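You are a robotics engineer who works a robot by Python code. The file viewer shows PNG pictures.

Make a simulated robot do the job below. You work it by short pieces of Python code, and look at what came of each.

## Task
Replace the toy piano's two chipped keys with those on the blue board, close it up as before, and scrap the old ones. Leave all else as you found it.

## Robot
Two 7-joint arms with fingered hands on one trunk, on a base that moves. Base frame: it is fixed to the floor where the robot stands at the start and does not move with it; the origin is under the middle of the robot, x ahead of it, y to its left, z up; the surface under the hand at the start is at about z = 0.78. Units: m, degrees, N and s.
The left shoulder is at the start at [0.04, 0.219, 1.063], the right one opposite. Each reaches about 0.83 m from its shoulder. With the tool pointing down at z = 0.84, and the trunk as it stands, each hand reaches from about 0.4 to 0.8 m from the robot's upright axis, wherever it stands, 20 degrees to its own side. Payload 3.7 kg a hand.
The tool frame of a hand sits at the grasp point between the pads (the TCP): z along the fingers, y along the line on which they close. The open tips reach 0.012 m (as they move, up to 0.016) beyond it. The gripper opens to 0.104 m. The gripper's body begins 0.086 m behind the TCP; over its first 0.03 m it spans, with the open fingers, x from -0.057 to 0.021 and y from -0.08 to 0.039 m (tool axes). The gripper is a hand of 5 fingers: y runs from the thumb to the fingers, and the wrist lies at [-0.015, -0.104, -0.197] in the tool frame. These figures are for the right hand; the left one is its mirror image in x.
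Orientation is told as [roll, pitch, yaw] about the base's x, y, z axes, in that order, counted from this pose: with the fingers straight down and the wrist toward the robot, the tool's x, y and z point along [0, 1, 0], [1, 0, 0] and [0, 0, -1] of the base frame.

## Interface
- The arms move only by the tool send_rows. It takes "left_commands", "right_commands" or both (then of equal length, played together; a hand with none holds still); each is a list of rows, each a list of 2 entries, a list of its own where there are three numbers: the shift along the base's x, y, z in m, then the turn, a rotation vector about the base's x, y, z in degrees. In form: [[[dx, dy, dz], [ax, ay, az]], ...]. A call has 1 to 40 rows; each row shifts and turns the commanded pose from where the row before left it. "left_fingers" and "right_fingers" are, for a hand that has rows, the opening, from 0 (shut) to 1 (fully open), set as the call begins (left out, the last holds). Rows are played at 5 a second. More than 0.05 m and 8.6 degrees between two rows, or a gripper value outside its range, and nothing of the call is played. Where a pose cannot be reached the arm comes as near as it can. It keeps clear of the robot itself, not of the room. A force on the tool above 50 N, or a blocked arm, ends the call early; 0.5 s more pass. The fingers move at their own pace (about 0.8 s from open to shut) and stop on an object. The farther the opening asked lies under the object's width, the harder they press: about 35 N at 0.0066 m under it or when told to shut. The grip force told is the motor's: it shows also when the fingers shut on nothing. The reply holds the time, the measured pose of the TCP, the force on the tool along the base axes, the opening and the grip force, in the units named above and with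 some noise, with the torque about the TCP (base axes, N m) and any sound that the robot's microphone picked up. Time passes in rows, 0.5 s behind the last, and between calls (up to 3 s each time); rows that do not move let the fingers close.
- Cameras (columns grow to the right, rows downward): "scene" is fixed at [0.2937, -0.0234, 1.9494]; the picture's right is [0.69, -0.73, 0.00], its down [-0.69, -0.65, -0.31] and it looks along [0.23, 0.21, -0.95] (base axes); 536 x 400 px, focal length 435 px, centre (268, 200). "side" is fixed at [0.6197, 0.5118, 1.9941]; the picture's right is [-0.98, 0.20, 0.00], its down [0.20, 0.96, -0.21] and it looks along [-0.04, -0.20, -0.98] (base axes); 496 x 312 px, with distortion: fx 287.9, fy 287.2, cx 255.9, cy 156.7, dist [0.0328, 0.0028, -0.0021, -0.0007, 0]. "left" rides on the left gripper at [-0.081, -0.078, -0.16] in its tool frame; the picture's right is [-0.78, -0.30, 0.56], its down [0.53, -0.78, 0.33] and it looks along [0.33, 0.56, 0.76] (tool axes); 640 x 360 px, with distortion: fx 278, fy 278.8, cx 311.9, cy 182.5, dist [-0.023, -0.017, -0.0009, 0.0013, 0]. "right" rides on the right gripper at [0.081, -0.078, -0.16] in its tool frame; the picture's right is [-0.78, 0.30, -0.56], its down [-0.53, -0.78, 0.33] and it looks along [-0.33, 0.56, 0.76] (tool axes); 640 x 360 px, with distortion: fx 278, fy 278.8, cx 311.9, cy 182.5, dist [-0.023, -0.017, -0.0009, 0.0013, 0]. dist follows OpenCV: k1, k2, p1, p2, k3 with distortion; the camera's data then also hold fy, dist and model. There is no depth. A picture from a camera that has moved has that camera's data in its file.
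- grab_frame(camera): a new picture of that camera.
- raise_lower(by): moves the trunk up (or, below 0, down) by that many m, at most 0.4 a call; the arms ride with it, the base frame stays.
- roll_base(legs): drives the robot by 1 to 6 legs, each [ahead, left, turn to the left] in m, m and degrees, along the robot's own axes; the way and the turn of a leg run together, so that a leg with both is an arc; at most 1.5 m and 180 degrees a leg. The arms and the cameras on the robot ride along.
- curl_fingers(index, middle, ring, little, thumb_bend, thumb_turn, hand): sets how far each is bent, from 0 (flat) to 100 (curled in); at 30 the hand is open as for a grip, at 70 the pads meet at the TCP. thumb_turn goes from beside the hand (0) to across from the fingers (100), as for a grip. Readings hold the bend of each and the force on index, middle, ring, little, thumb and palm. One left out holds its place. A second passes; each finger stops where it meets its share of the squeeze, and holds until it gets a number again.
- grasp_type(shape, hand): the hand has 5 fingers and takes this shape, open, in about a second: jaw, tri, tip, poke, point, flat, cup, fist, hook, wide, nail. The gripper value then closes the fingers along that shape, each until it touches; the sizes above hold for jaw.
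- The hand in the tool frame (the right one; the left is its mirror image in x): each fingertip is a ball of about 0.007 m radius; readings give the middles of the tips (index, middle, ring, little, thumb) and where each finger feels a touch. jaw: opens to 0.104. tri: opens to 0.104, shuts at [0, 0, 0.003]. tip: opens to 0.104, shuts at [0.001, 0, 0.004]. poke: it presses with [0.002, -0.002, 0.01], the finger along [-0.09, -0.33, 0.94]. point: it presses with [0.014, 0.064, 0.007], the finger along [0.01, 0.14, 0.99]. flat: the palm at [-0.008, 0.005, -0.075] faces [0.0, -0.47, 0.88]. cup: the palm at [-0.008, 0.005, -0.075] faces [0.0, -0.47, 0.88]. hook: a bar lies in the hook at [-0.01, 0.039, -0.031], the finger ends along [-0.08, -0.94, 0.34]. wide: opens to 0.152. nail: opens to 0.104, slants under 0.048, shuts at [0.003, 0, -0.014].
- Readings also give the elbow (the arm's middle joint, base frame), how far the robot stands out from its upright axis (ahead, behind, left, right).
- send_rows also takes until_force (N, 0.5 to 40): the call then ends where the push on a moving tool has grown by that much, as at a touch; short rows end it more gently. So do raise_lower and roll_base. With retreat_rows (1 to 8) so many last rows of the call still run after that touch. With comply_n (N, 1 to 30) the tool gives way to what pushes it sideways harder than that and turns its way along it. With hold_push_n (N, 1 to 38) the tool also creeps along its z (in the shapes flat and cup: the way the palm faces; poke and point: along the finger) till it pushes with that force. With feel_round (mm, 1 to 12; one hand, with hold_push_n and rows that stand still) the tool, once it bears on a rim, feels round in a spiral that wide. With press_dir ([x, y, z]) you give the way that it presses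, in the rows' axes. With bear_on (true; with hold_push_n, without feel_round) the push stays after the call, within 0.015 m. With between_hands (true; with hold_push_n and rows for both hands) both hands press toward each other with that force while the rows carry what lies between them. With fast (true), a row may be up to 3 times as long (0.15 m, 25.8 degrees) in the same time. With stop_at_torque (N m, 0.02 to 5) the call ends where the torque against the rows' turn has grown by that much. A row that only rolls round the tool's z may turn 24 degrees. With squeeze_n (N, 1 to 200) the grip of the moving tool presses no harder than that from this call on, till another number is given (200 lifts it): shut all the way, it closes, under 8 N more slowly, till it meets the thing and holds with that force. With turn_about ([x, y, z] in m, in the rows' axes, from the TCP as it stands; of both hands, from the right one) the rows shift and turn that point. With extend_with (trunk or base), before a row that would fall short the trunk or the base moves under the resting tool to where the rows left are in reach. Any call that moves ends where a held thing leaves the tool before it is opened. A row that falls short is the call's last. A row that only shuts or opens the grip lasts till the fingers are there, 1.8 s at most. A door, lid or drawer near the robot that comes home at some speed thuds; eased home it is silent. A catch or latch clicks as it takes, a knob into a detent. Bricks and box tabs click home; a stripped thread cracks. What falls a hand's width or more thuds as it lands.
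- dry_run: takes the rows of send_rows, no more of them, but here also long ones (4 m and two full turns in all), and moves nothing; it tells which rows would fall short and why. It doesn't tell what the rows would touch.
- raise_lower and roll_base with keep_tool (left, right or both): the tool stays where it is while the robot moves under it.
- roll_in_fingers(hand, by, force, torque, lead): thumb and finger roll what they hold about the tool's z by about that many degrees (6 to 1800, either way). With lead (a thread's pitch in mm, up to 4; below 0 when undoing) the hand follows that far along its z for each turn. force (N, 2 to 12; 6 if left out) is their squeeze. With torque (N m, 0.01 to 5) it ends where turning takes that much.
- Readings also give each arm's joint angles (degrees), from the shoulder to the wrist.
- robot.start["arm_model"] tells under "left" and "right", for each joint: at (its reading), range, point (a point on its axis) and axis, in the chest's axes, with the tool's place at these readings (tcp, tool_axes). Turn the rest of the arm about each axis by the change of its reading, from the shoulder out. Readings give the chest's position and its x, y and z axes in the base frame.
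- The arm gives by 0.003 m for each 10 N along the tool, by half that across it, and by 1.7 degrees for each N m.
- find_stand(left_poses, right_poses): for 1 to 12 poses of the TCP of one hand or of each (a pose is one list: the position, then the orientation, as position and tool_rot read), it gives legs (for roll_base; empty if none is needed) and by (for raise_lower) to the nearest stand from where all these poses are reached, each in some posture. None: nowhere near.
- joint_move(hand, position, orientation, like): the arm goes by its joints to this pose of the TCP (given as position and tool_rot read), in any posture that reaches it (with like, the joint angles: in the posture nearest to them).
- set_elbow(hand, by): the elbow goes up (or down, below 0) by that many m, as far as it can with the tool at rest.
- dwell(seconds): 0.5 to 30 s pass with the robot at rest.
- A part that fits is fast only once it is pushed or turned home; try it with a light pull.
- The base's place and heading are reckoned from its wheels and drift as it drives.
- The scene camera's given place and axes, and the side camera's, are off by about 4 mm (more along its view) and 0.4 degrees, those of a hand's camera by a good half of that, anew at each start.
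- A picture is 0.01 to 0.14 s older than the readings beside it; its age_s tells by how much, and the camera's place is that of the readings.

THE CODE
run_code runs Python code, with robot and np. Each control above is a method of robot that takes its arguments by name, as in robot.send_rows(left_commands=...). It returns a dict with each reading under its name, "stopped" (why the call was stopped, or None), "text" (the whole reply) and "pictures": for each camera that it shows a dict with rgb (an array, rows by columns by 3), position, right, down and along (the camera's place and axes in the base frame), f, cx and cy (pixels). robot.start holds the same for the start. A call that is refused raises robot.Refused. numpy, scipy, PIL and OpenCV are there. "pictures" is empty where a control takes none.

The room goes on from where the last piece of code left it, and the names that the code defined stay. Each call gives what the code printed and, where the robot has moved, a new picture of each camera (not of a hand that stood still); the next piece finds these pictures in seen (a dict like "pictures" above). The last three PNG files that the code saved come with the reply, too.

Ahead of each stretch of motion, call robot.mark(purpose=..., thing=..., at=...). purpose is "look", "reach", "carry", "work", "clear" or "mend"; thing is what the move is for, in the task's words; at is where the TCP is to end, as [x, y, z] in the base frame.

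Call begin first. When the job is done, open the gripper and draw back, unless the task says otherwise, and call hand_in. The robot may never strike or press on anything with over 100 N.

Request:
begin()

```text
The code runs in /workdir/runs/start0.
clock: 0.0
left_position: [0.3887, 0.442, 1.1162]
left_tool_rot: [-0.2, 0.1, 0.1]
left_contact_force: [-0.1, 0.2, 0.3]
left_torque: [-0.01, 0.01, 0.03]
left_finger_gap: 0.1035
left_gripper_force: 0.1
left_shape: jaw
left_bend: [30.0, 30.0, 30.0, 30.0, 30.0, 97.0]
left_finger forces: [0.0, 0.1, 0.1, 0.0, 0.0, 0.0]
left_fingertips: [[-0.0061, 0.058, 0.0031], [0.0121, 0.0582, 0.0041], [0.0282, 0.06, 0.0004], [0.0425, 0.0572, -0.0189], [0.0004, -0.0589, 0.0021]]
left_joint angles: [12.5, 108.7, 20.2, 100.1, 105.9, -81.9, 16.2]
left_elbow: [0.0331, 0.5129, 1.1696]
right_position: [0.4255, -0.0006, 1.0513]
right_tool_rot: [0.0, 0.0, 0.0]
right_contact_force: [-0.4, -0.4, -0.5]
right_torque: [0.08, 0.0, 0.03]
right_finger_gap: 0.1036
right_gripper_force: 0.1
right_shape: jaw
right_bend: [30.0, 30.0, 30.0, 30.0, 30.0, 97.0]
right_finger forces: [0.1, 0.0, 0.1, 0.0, 0.1, 0.1]
right_fingertips: [[0.0065, 0.0582, 0.0031], [-0.011, 0.0584, 0.0034], [-0.0278, 0.0595, -0.0007], [-0.0432, 0.0568, -0.0184], [-0.0002, -0.0597, 0.0022]]
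right_joint angles: [107.3, 17.9, -71.9, 107.8, -104.9, 106.4, -95.1]
right_elbow: [0.3305, -0.2997, 1.1619]
trunk travel left (down, up): [-0.3, 0.171]
robot x, y, heading: [0.0004, -0.0002, 0.3]
stands out: [0.502, 0.399, 0.589, 0.36]
chest position: [-0.0008, 0.0015, 1.062]
chest axes: [[1.0, 0.0, -0.0008], [0.0, 1.0, -0.0019], [0.0008, 0.0019, 1.0]]
at 0 s; pictures: scene, right, left, side
```

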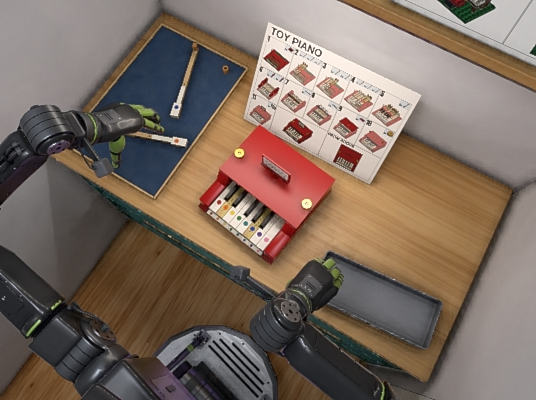

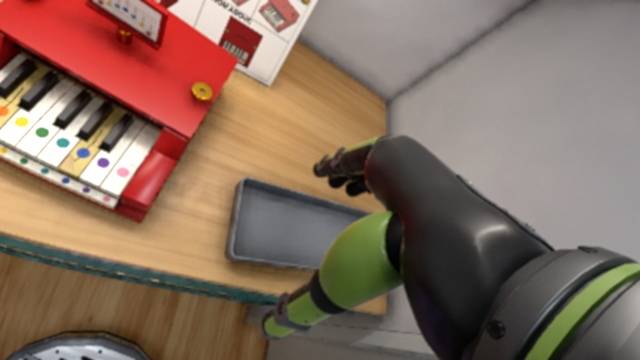

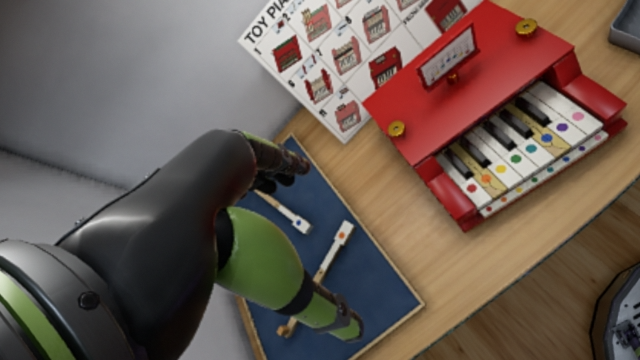

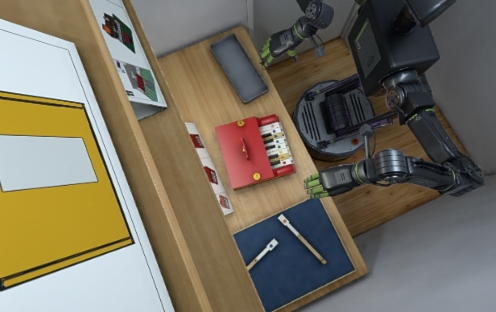

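```python
import cv2, json
from PIL import Image
print(robot.start.keys())
P=robot.start['pictures']
for k,v in P.items():
    print(k,{a:(b if a!='rgb' else b.shape) for a,b in v.items()})
def crop(pic,box,s,name):
    im=pic['rgb'] if isinstance(pic,dict) else pic
    x0,y0,x1,y1=box
    c=cv2.resize(np.ascontiguousarray(im[y0:y1,x0:x1]).astype(np.uint8),None,fx=s,fy=s,interpolation=cv2.INTER_CUBIC)
    Image.fromarray(c).save(name)
crop(P['scene'],(230,10,430,200),6,'a.png')
crop(P['scene'],(180,110,350,280),6,'b.png')
crop(P['left'],(340,0,640,250),4,'c.png')
print(robot.start['arm_model'])
```

```text
dict_keys(['stopped', 'text', 'clock', 'left_position', 'left_tool_rot', 'left_contact_force', 'left_torque', 'left_finger_gap', 'left_gripper_force', 'left_shape', 'left_bend', 'left_finger forces', 'left_fingertips', 'left_joint angles', 'left_elbow', 'right_position', 'right_tool_rot', 'right_contact_force', 'right_torque', 'right_finger_gap', 'right_gripper_force', 'right_shape', 'right_bend', 'right_finger forces', 'right_fingertips', 'right_joint angles', 'right_elbow', 'trunk travel left (down, up)', 'robot x, y, heading', 'stands out', 'chest position', 'chest axes', 'pictures', 'arm_model'])
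scene {'position': array([ 0.2937, -0.0234,  1.9494]), 'right': array([ 0.6873, -0.7264,  0.    ]), 'down': array([-0.6905, -0.6533, -0.3105]), 'along': array([ 0.2256,  0.2134, -0.9506]), 'f': 434.7, 'cx': 268.0, 'cy': 200.0, 'age_s': 0.061, 'rgb': (400, 536, 3)}
right {'position': array([0.3475, 0.0778, 1.2107]), 'right': array([ 0.2969, -0.7756,  0.557 ]), 'down': array([-0.7772, -0.5352, -0.331 ]), 'along': array([ 0.5549, -0.3347, -0.7617]), 'f': 278.0, 'cx': 311.9, 'cy': 182.5, 'fy': 278.8, 'dist': array([-0.023 , -0.017 , -0.0009,  0.0013,  0.    ]), 'model': 'radial', 'age_s': 0.041, 'rgb': (360, 640, 3)}
left {'position': array([0.3112, 0.3616, 1.2753]), 'right': array([-0.2959, -0.777 , -0.5556]), 'down': array([-0.7773,  0.534 , -0.3328]), 'along': array([ 0.5552,  0.3334, -0.762 ]), 'f': 278.0, 'cx': 311.9, 'cy': 182.5, 'fy': 278.8, 'dist': array([-0.023 , -0.017 , -0.0009,  0.0013,  0.    ]), 'model': 'radial', 'age_s': 0.046, 'rgb': (360, 640, 3)}
side {'position': array([0.6197, 0.5118, 1.9941]), 'right': array([-0.979,  0.204,  0.   ]), 'down': array([ 0.1996,  0.9579, -0.2063]), 'along': array([-0.0421, -0.202 , -0.9785]), 'f': 287.9, 'cx': 255.9, 'cy': 156.7, 'fy': 287.2, 'dist': array([ 0.0328,  0.0028, -0.0021, -0.0007,  0.    ]), 'model': 'radial', 'age_s': 0.052, 'rgb': (312, 496, 3)}
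{'left': {'at': [12.52, 108.69, 20.24, 100.12, 105.85, -81.92, 16.16], 'range': [[-66.0, 170.0], [-23.0, 147.0], [-147.0, 147.0], [2.0, 144.0], [-164.0, 164.0], [-115.0, 115.0], [-172.0, 172.0]], 'point': [[0.0391, 0.1486, 0.0009], [0.0391, 0.2172, 0.001], [0.0325, 0.3072, 0.031], [0.0339, 0.5152, 0.1113], [0.1145, 0.5076, 0.1624], [0.2825, 0.4525, 0.2541], [0.3156, 0.4526, 0.2102]], 'axis': [[0.0, -1.0, -0.0019], [0.976, -0.0004, 0.2176], [0.0697, -0.9467, -0.3145], [0.531, 0.3021, -0.7917], [-0.8436, 0.2765, -0.4604], [-0.2218, -0.9601, -0.1701], [-0.6027, -0.0021, 0.798]], 'slides': [False, False, False, False, False, False, False], 'tcp': [0.3872, 0.438, 0.0569], 'tool_axes': [[-0.0003, 1.0, 0.0024], [1.0, 0.0003, 0.0011], [0.0011, 0.0024, -1.0]]}, 'right': {'at': [107.26, 17.88, -71.89, 107.84, -104.9, 106.41, -95.15], 'range': [[-66.0, 170.0], [-23.0, 147.0], [-147.0, 147.0], [2.0, 144.0], [-164.0, 164.0], [-115.0, 115.0], [-172.0, 172.0]], 'point': [[0.0391, -0.1526, 0.0003], [0.0391, -0.2211, 0.0002], [0.1256, -0.2504, 0.0271], [0.3311, -0.3006, 0.0975], [0.34, -0.2115, 0.1315], [0.3199, -0.0214, 0.1873], [0.353, -0.0213, 0.1434]], 'axis': [[0.0, -1.0, -0.0019], [0.2974, 0.0018, -0.9547], [0.9086, -0.3075, 0.2825], [-0.3738, -0.2974, 0.8785], [-0.1011, 0.9546, 0.2802], [-0.7949, 0.0918, -0.5998], [0.6025, 0.0022, -0.7981]], 'slides': [False, False, False, False, False, False, False], 'tcp': [0.4245, -0.0058, -0.0098], 'tool_axes': [[0.0004, 1.0, 0.003], [1.0, -0.0004, 0.0009], [0.0009, 0.003, -1.0]]}}
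at 0 s; pictures: a.png, b.png, c.png
```

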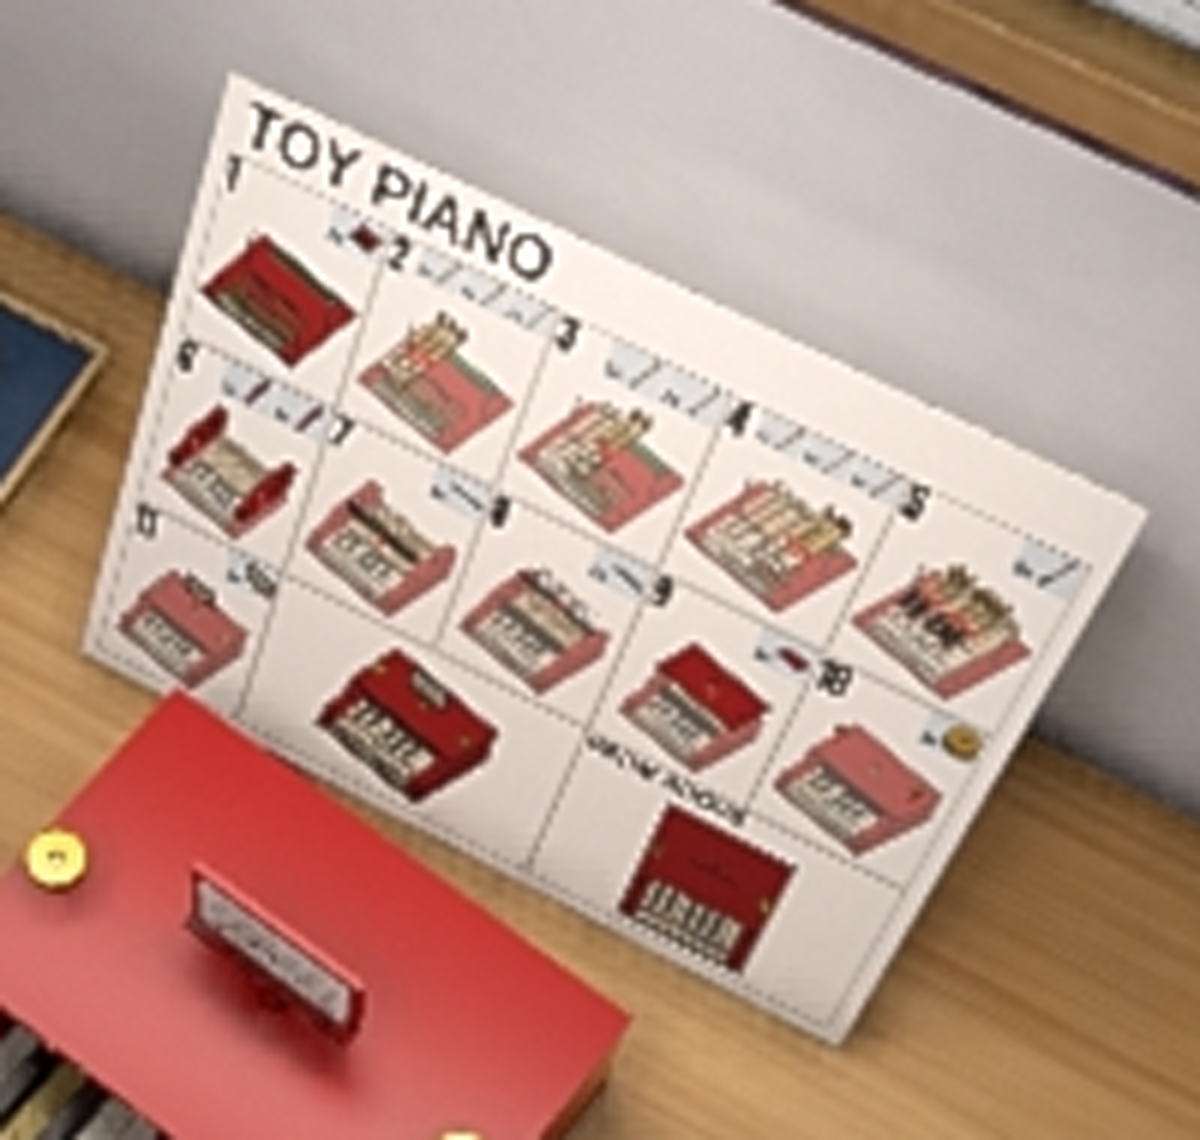

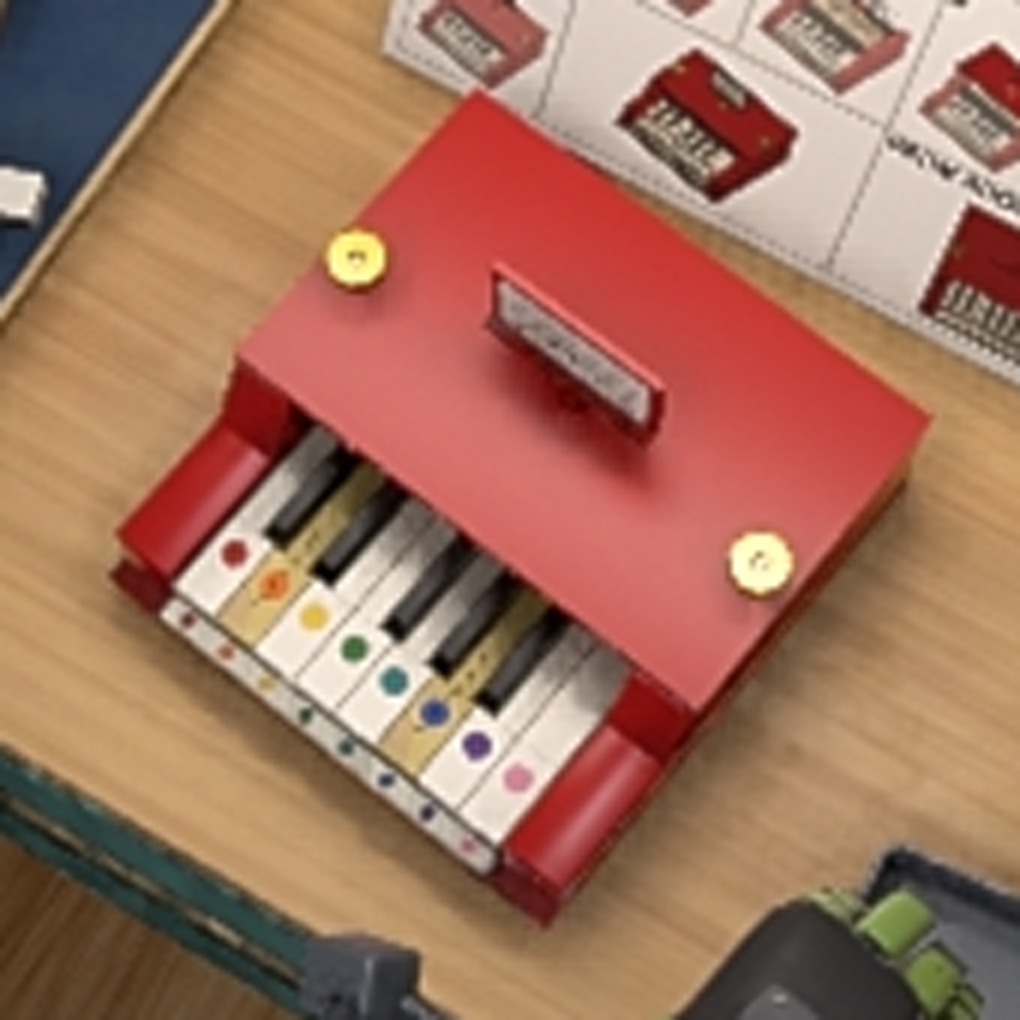

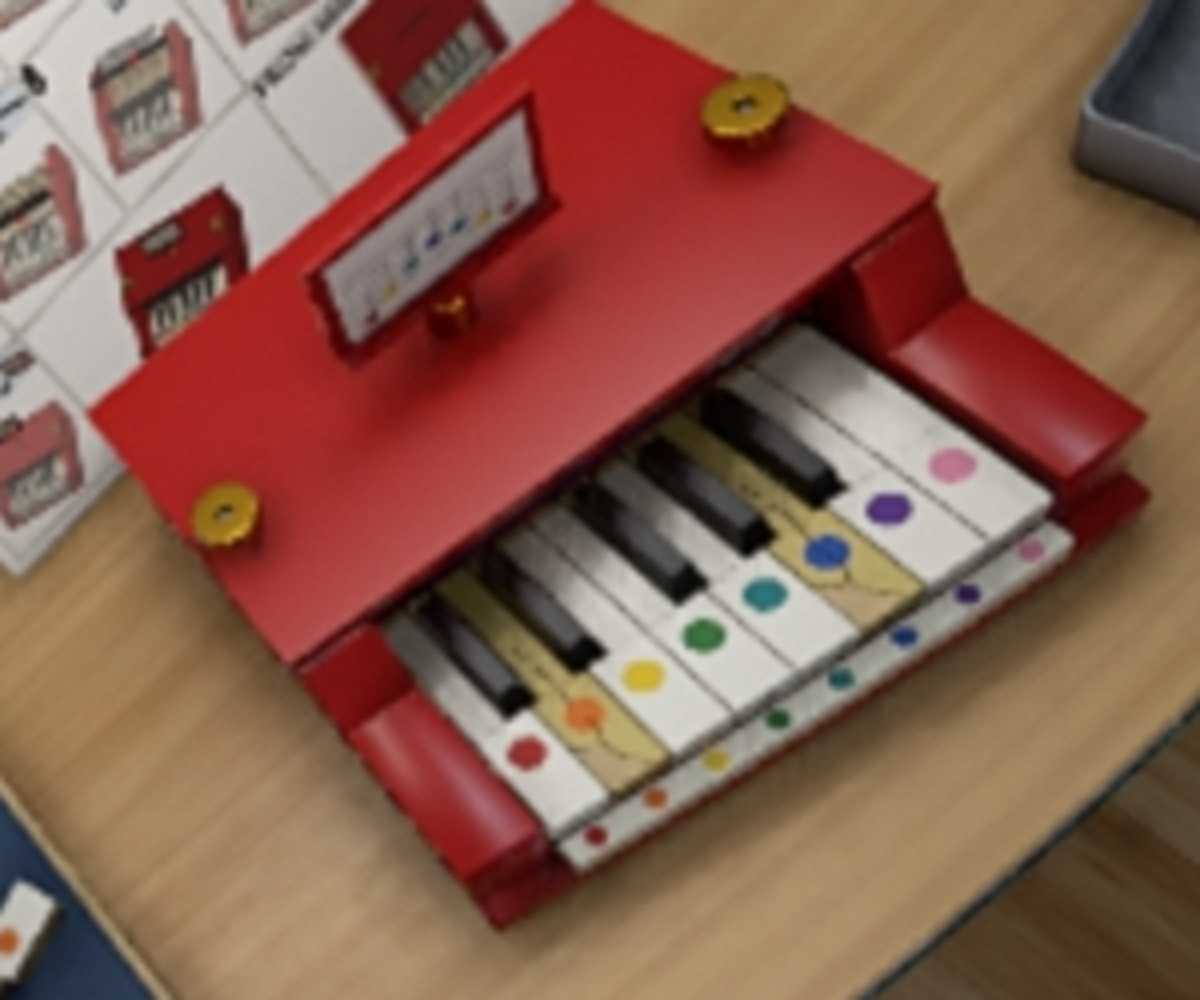

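```python
def avg(cam,n=8):
    ims=[];p=None
    for i in range(n):
        r=robot.grab_frame(camera=cam)
        p=r['pictures'][cam] if 'pictures' in r else r
        ims.append(p['rgb'].astype(np.float32))
    q=dict(p); q['rgb']=np.clip(np.mean(ims,0),0,255).astype(np.uint8); q['f32']=np.mean(ims,0)
    return q
A={c:avg(c) for c in ['scene','side','left','right']}
src=np.float32([[230+230/6,10+70/6],[230+1148/6,10+510/6],[230+838/6,10+1045/6],[230+80/6,10+652/6]])-0.5
W,H=1600,1130
M=cv2.getPerspectiveTransform(src,np.float32([[0,0],[W,0],[W,H],[0,H]]))
Image.fromarray(cv2.warpPerspective(A['scene']['rgb'],M,(W,H),flags=cv2.INTER_LANCZOS4)).save('a.png')
crop(A['left'],(230,0,480,150),6,'b.png')
crop(A['right'],(0,0,320,240),4,'c.png')
```

```text
at 0 s; pictures: a.png, b.png, c.png
```

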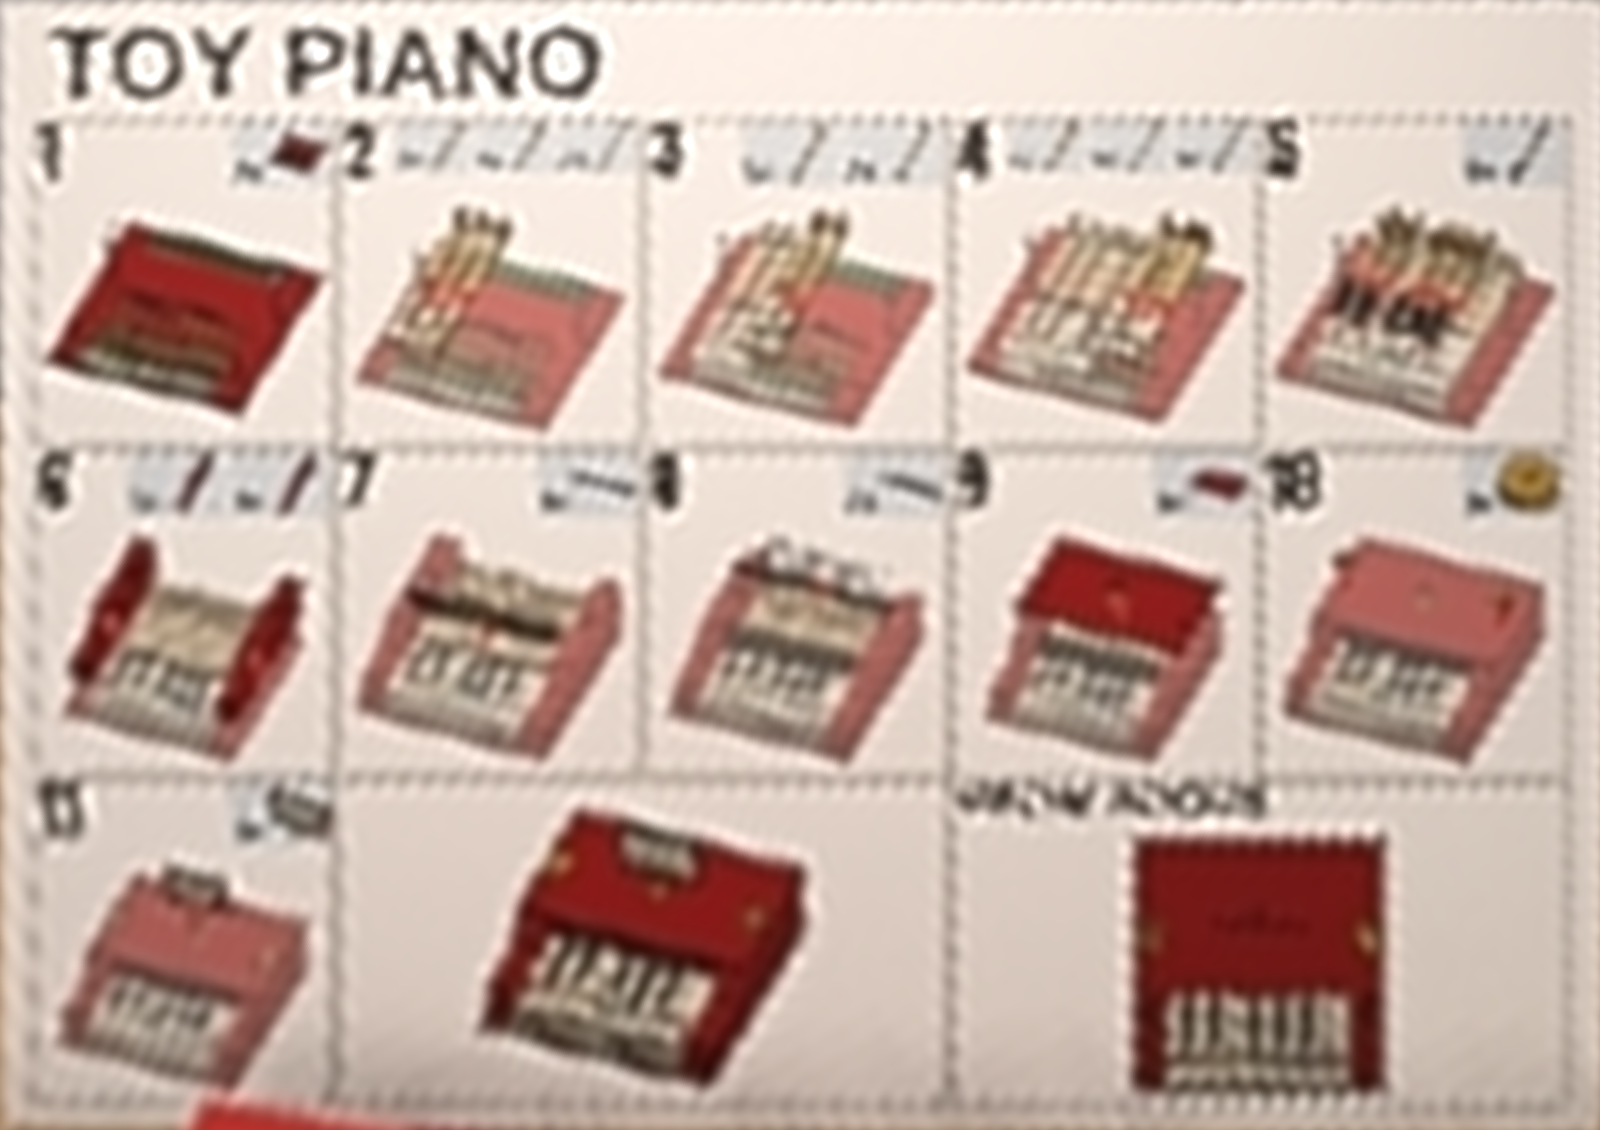

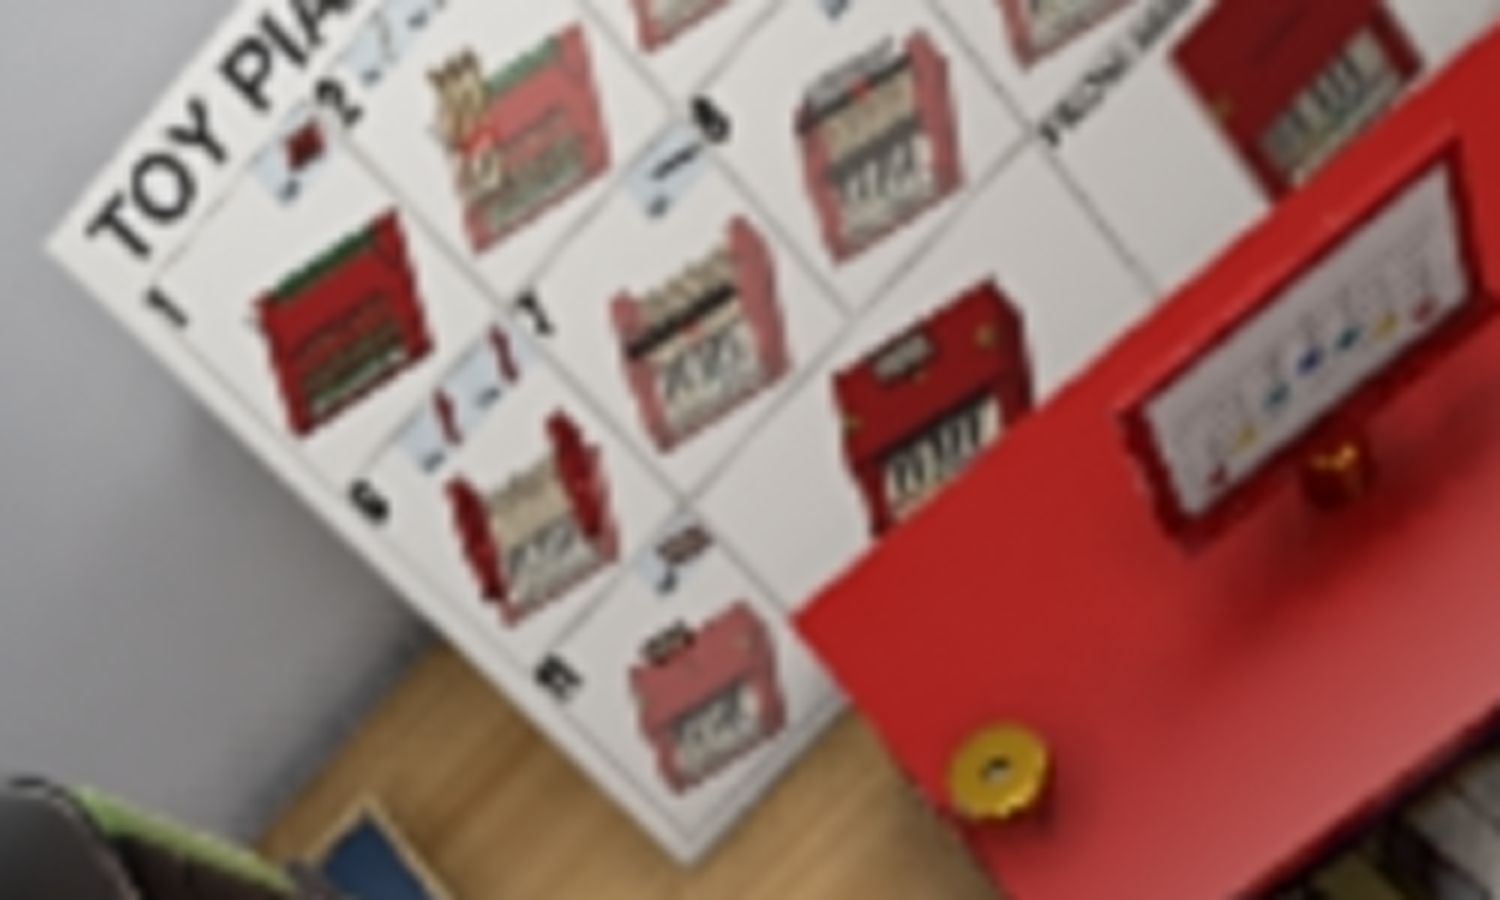

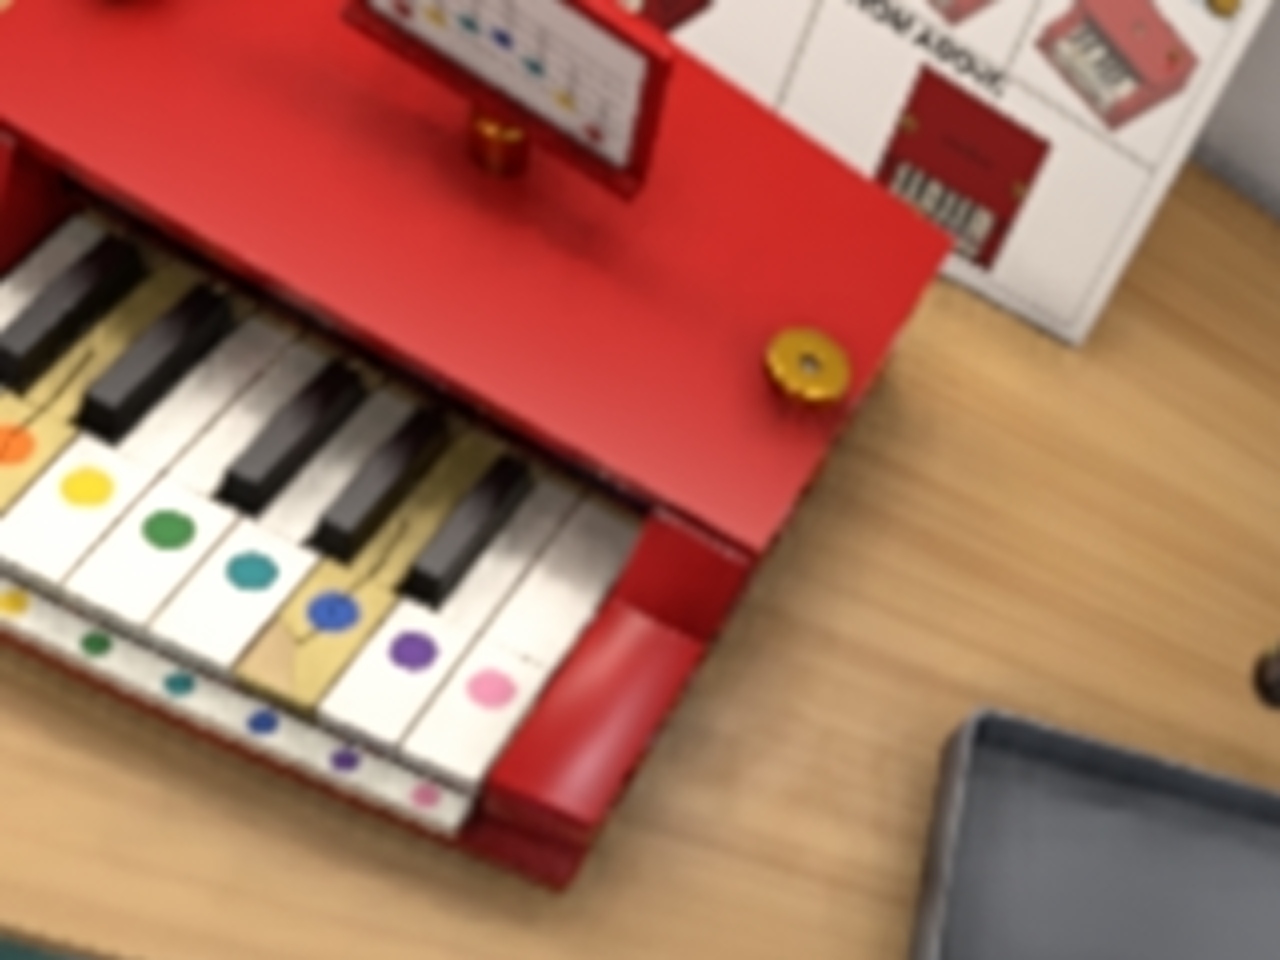

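```python
from scipy.spatial.transform import Rotation as Rot
from scipy.optimize import least_squares
np.set_printoptions(precision=4,suppress=True,linewidth=160)
def KD(p):
    K=np.array([[p['f'],0,p['cx']],[0,p.get('fy',p['f']),p['cy']],[0,0,1.]])
    D=np.array(p.get('dist',np.zeros(5)),float)
    return K,D
def RC(p):
    R=np.array([p['right'],p['down'],p['along']],float)
    U,S,Vt=np.linalg.svd(R); return U@Vt
OFF=0.0
def ray(p,uv):
    K,D=KD(p)
    xy=cv2.undistortPoints(np.array([[uv]],float),K,D)[0,0]
    d=RC(p).T@np.array([xy[0],xy[1],1.]); return np.array(p['position'],float),d/np.linalg.norm(d)
def onz(p,uv,z):
    o,d=ray(p,uv); return o+d*(z-o[2])/d[2]
def proj(p,X):
    K,D=KD(p); X=np.atleast_2d(np.array(X,float))
    Xc=(X-np.array(p['position']))@RC(p).T
    x=Xc[:,0]/Xc[:,2];y=Xc[:,1]/Xc[:,2];r2=x*x+y*y
    f=1+D[0]*r2+D[1]*r2**2+D[4]*r2**3
    xd=x*f+2*D[2]*x*y+D[3]*(r2+2*x*x); yd=y*f+D[2]*(r2+2*y*y)+2*D[3]*x*y
    uv=np.stack([K[0,0]*xd+K[0,2],K[1,1]*yd+K[1,2]],1)
    uv[(Xc[:,2]<=0.01)|(r2>3.0)]=-1000
    return uv
def tri(obs):
    Am=np.zeros((3,3));b=np.zeros(3)
    for p,uv in obs:
        o,d=ray(p,uv);Pm=np.eye(3)-np.outer(d,d);Am+=Pm;b+=Pm@o
    X=np.linalg.solve(Am,b)
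    r=least_squares(lambda X:np.concatenate([proj(p,X)[0]-uv for p,uv in obs]),X)
    return r.x,r.fun
def ortho(p,z,x0,x1,y0,y1,res=0.0005,name=None,grid=0.02,T=None):
    # picture with +x up and +y to the left
    xs=np.arange(x1,x0,-res);ys=np.arange(y1,y0,-res)
    Y,X=np.meshgrid(ys,xs)
    pts=np.stack([X.ravel(),Y.ravel(),np.full(X.size,z)],1)
    if T is not None: pts=T(pts)
    uv=proj(p,pts).astype(np.float32)
    im=cv2.remap(p['rgb'],uv[:,0].reshape(X.shape),uv[:,1].reshape(X.shape),cv2.INTER_CUBIC)
    im=np.ascontiguousarray(im)
    if grid:
        for gx in np.arange(np.ceil(x0/grid)*grid,x1,grid):
            r=int(round((x1-gx)/res)); cv2.putText(im,'%.3f'%gx,(2,r+4),0,0.4,(0,255,255),1)
            for gy in np.arange(np.ceil(y0/grid)*grid,y1,grid):
                c=int(round((y1-gy)/res)); cv2.drawMarker(im,(c,r),(0,255,255),cv2.MARKER_CROSS,5,1)
        for gy in np.arange(np.ceil(y0/grid)*grid,y1,grid):
            c=int(round((y1-gy)/res)); cv2.putText(im,'%.3f'%gy,(c-18,12),0,0.4,(0,255,255),1)
    if name: Image.fromarray(im).save(name)
    return im
def cp(x,y,box,s): return np.array([box[0]+(x+0.5)/s-0.5,box[1]+(y+0.5)/s-0.5])
S=lambda x,y:(A['scene'],cp(x,y,(180,110),6))
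L=lambda x,y:(A['left'],cp(x,y,(340,0),4))
Rr=lambda x,y:(A['right'],cp(x,y,(0,0),4))
F={'nutL':[S(356,258),L(226,513)],'nutR':[S(760,562),L(745,106),Rr(809,364)],
'lidFL':[S(237,355),L(292,664)],'lidFR':[S(695,712),L(937,186),Rr(757,552)],'lidBL':[S(476,90),L(90,412)],'lidBR':[S(933,416),Rr(953,240)],
'red':[S(234,552),L(526,753)],'orange':[S(273,584),L(585,715)],'yellow':[S(314,616),L(644,676),Rr(87,488)],'green':[S(354,648),L(704,635),Rr(168,529)],
'teal':[S(394,680),L(765,594),Rr(252,571)],'blue':[S(435,712),L(827,552),Rr(333,611)],'purple':[S(477,745),L(890,509),Rr(413,651)],'pink':[S(518,778),L(953,465),Rr(492,689)],
'baseFR':[S(548,928),L(1150,495),Rr(562,890)],'baseFL':[S(110,575),L(500,928)],
'standTR':[S(664,390),L(532,88),Rr(672,55)],'standTL':[S(495,263),L(305,272)],'socket':[S(572,398),L(452,310),Rr(498,132)],
's_pink':[S(470,845),L(1031,550),Rr(426,796)],'s_red':[S(187,620),L(596,835)]}
G={}
for k,o in F.items():
    X,e=tri(o);G[k]=X;print(k,X,e.round(1))
ortho(A['scene'],0.78,0.3,0.95,-0.35,0.85,0.0008,'a.png',0.05)
ortho(A['side'],0.78,0.3,0.95,-0.35,0.85,0.0008,'b.png',0.05)
```

```text
nutL [0.586  0.359  0.8916] [ 0.1  1.  -0.6 -0.1]
nutR [0.6047 0.1345 0.8887] [ 0.5  1.2  0.2  0.6  0.2 -0.9]
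lidFL [0.5205 0.37   0.8774] [-0.   0.8 -0.4 -0.2]
lidFR [0.5413 0.1127 0.8754] [ 0.6  0.7  0.6  0.9  0.3 -1.1]
lidBL [0.6879 0.383  0.8777] [ 0.2  0.8 -0.6 -0. ]
lidBR [0.7159 0.1284 0.8672] [ 0.6  0.5 -0.3 -0.3]
red [0.4613 0.3195 0.8341] [-0.3  0.8 -0.4 -0.3]
orange [0.4627 0.296  0.8347] [-0.3  0.8 -0.3 -0.3]
yellow [0.4671 0.2713 0.8251] [ 0.8  1.4 -0.2  0.3 -0.1 -0.5]
green [0.4688 0.2478 0.8263] [ 0.8  1.3 -0.1  0.3 -0.1 -0.5]
teal [0.4708 0.2242 0.8262] [ 1.   1.3 -0.1  0.2 -0.2 -0.5]
blue [0.4724 0.2009 0.8269] [ 0.8  1.3 -0.1  0.1 -0.2 -0.5]
purple [0.474  0.1774 0.8272] [ 0.6  1.3 -0.1  0.2 -0.2 -0.5]
pink [0.4758 0.1538 0.8276] [ 0.7  1.3 -0.   0.1 -0.3 -0.6]
baseFR [0.4398 0.1048 0.7986] [-0.2  0.8  0.4  0.6  0.3 -1. ]
baseFL [0.4172 0.3611 0.8065] [-0.6  1.3 -0.5 -0.5]
standTR [0.6148 0.2027 0.9517] [ 0.7  1.2 -0.2  0.2 -0.1 -0.3]
standTL [0.6065 0.2926 0.955 ] [ 0.1  1.  -0.5 -0.1]
socket [0.6095 0.2476 0.8842] [ 0.8 -0.4  0.1 -0.2 -0.5  0.2]
s_pink [0.4416 0.1512 0.8135] [ 0.6  1.2 -0.   0.1 -0.2 -0.5]
s_red [0.4266 0.3162 0.822 ] [-0.3  0.6 -0.2 -0.2]
at 0 s; pictures: a.png, b.png
```

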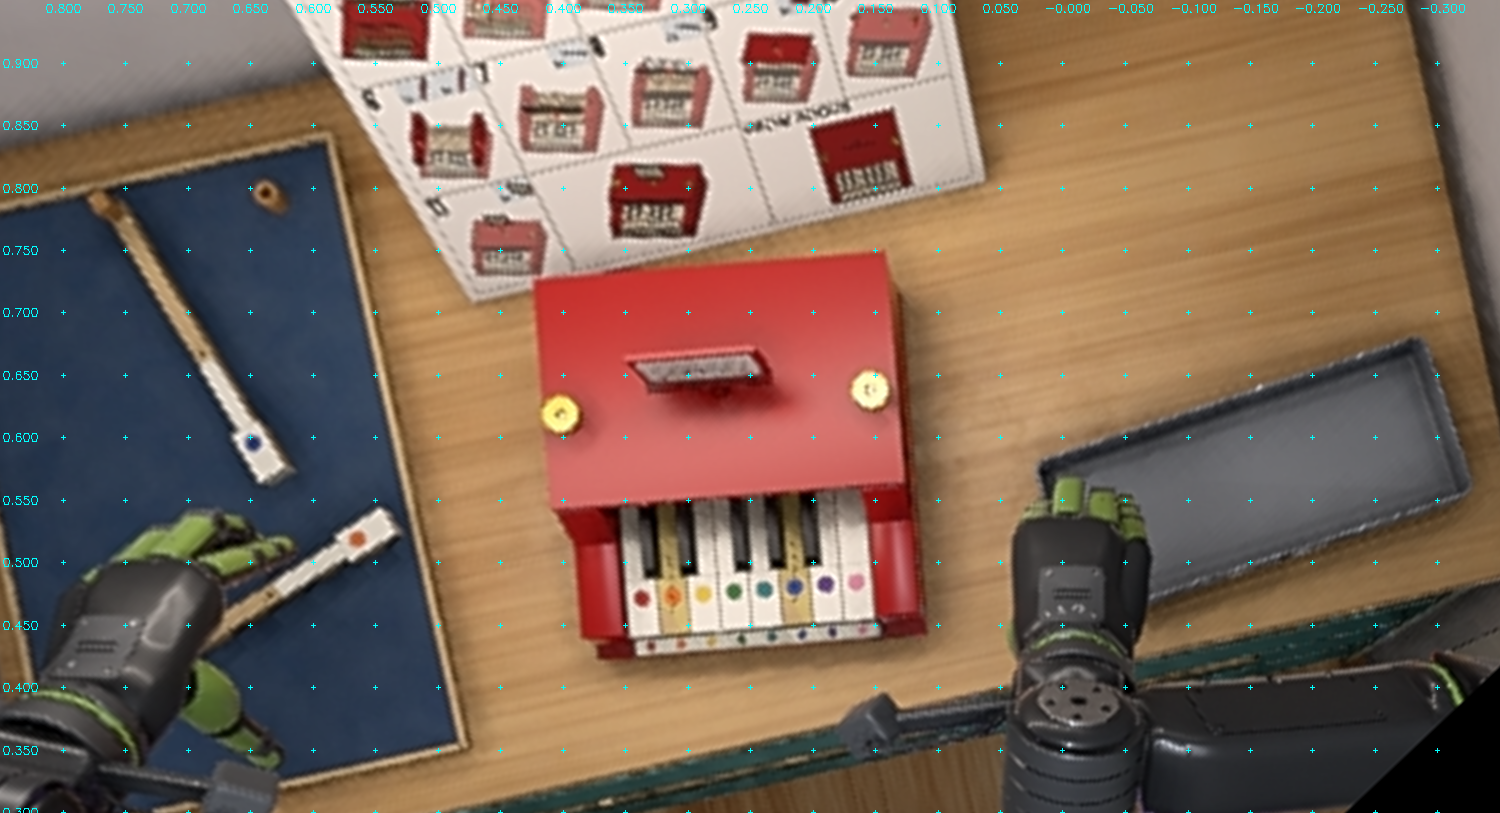

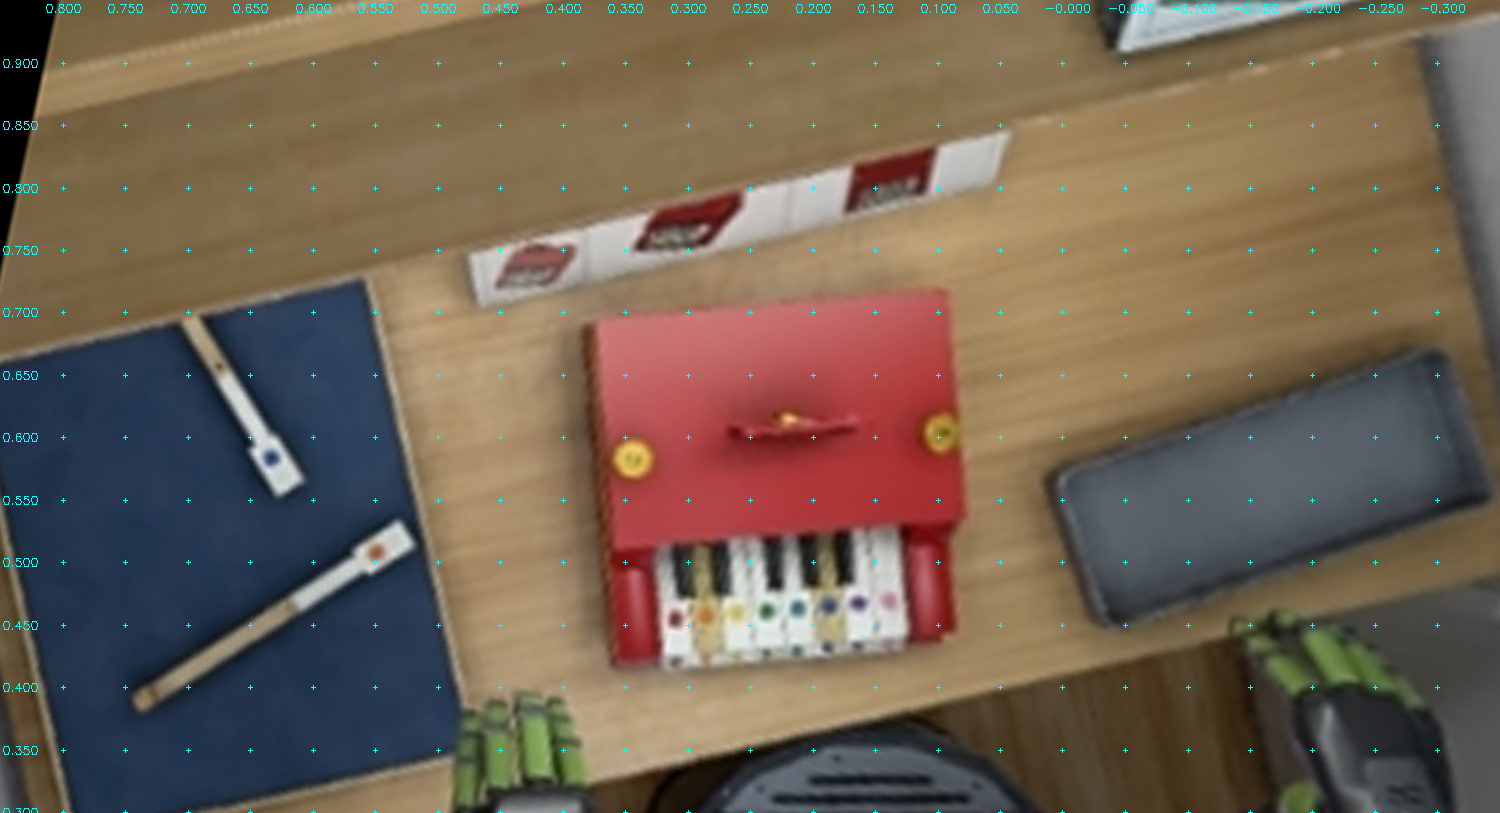

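```python
crop(A['scene'],(50,0,270,210),6,'a.png')
crop(A['side'],(210,170,390,312),7,'b.png')
crop(A['left'],(230,120,440,360),5,'c.png')
```

```text
at 0 s; pictures: a.png, b.png, c.png
```

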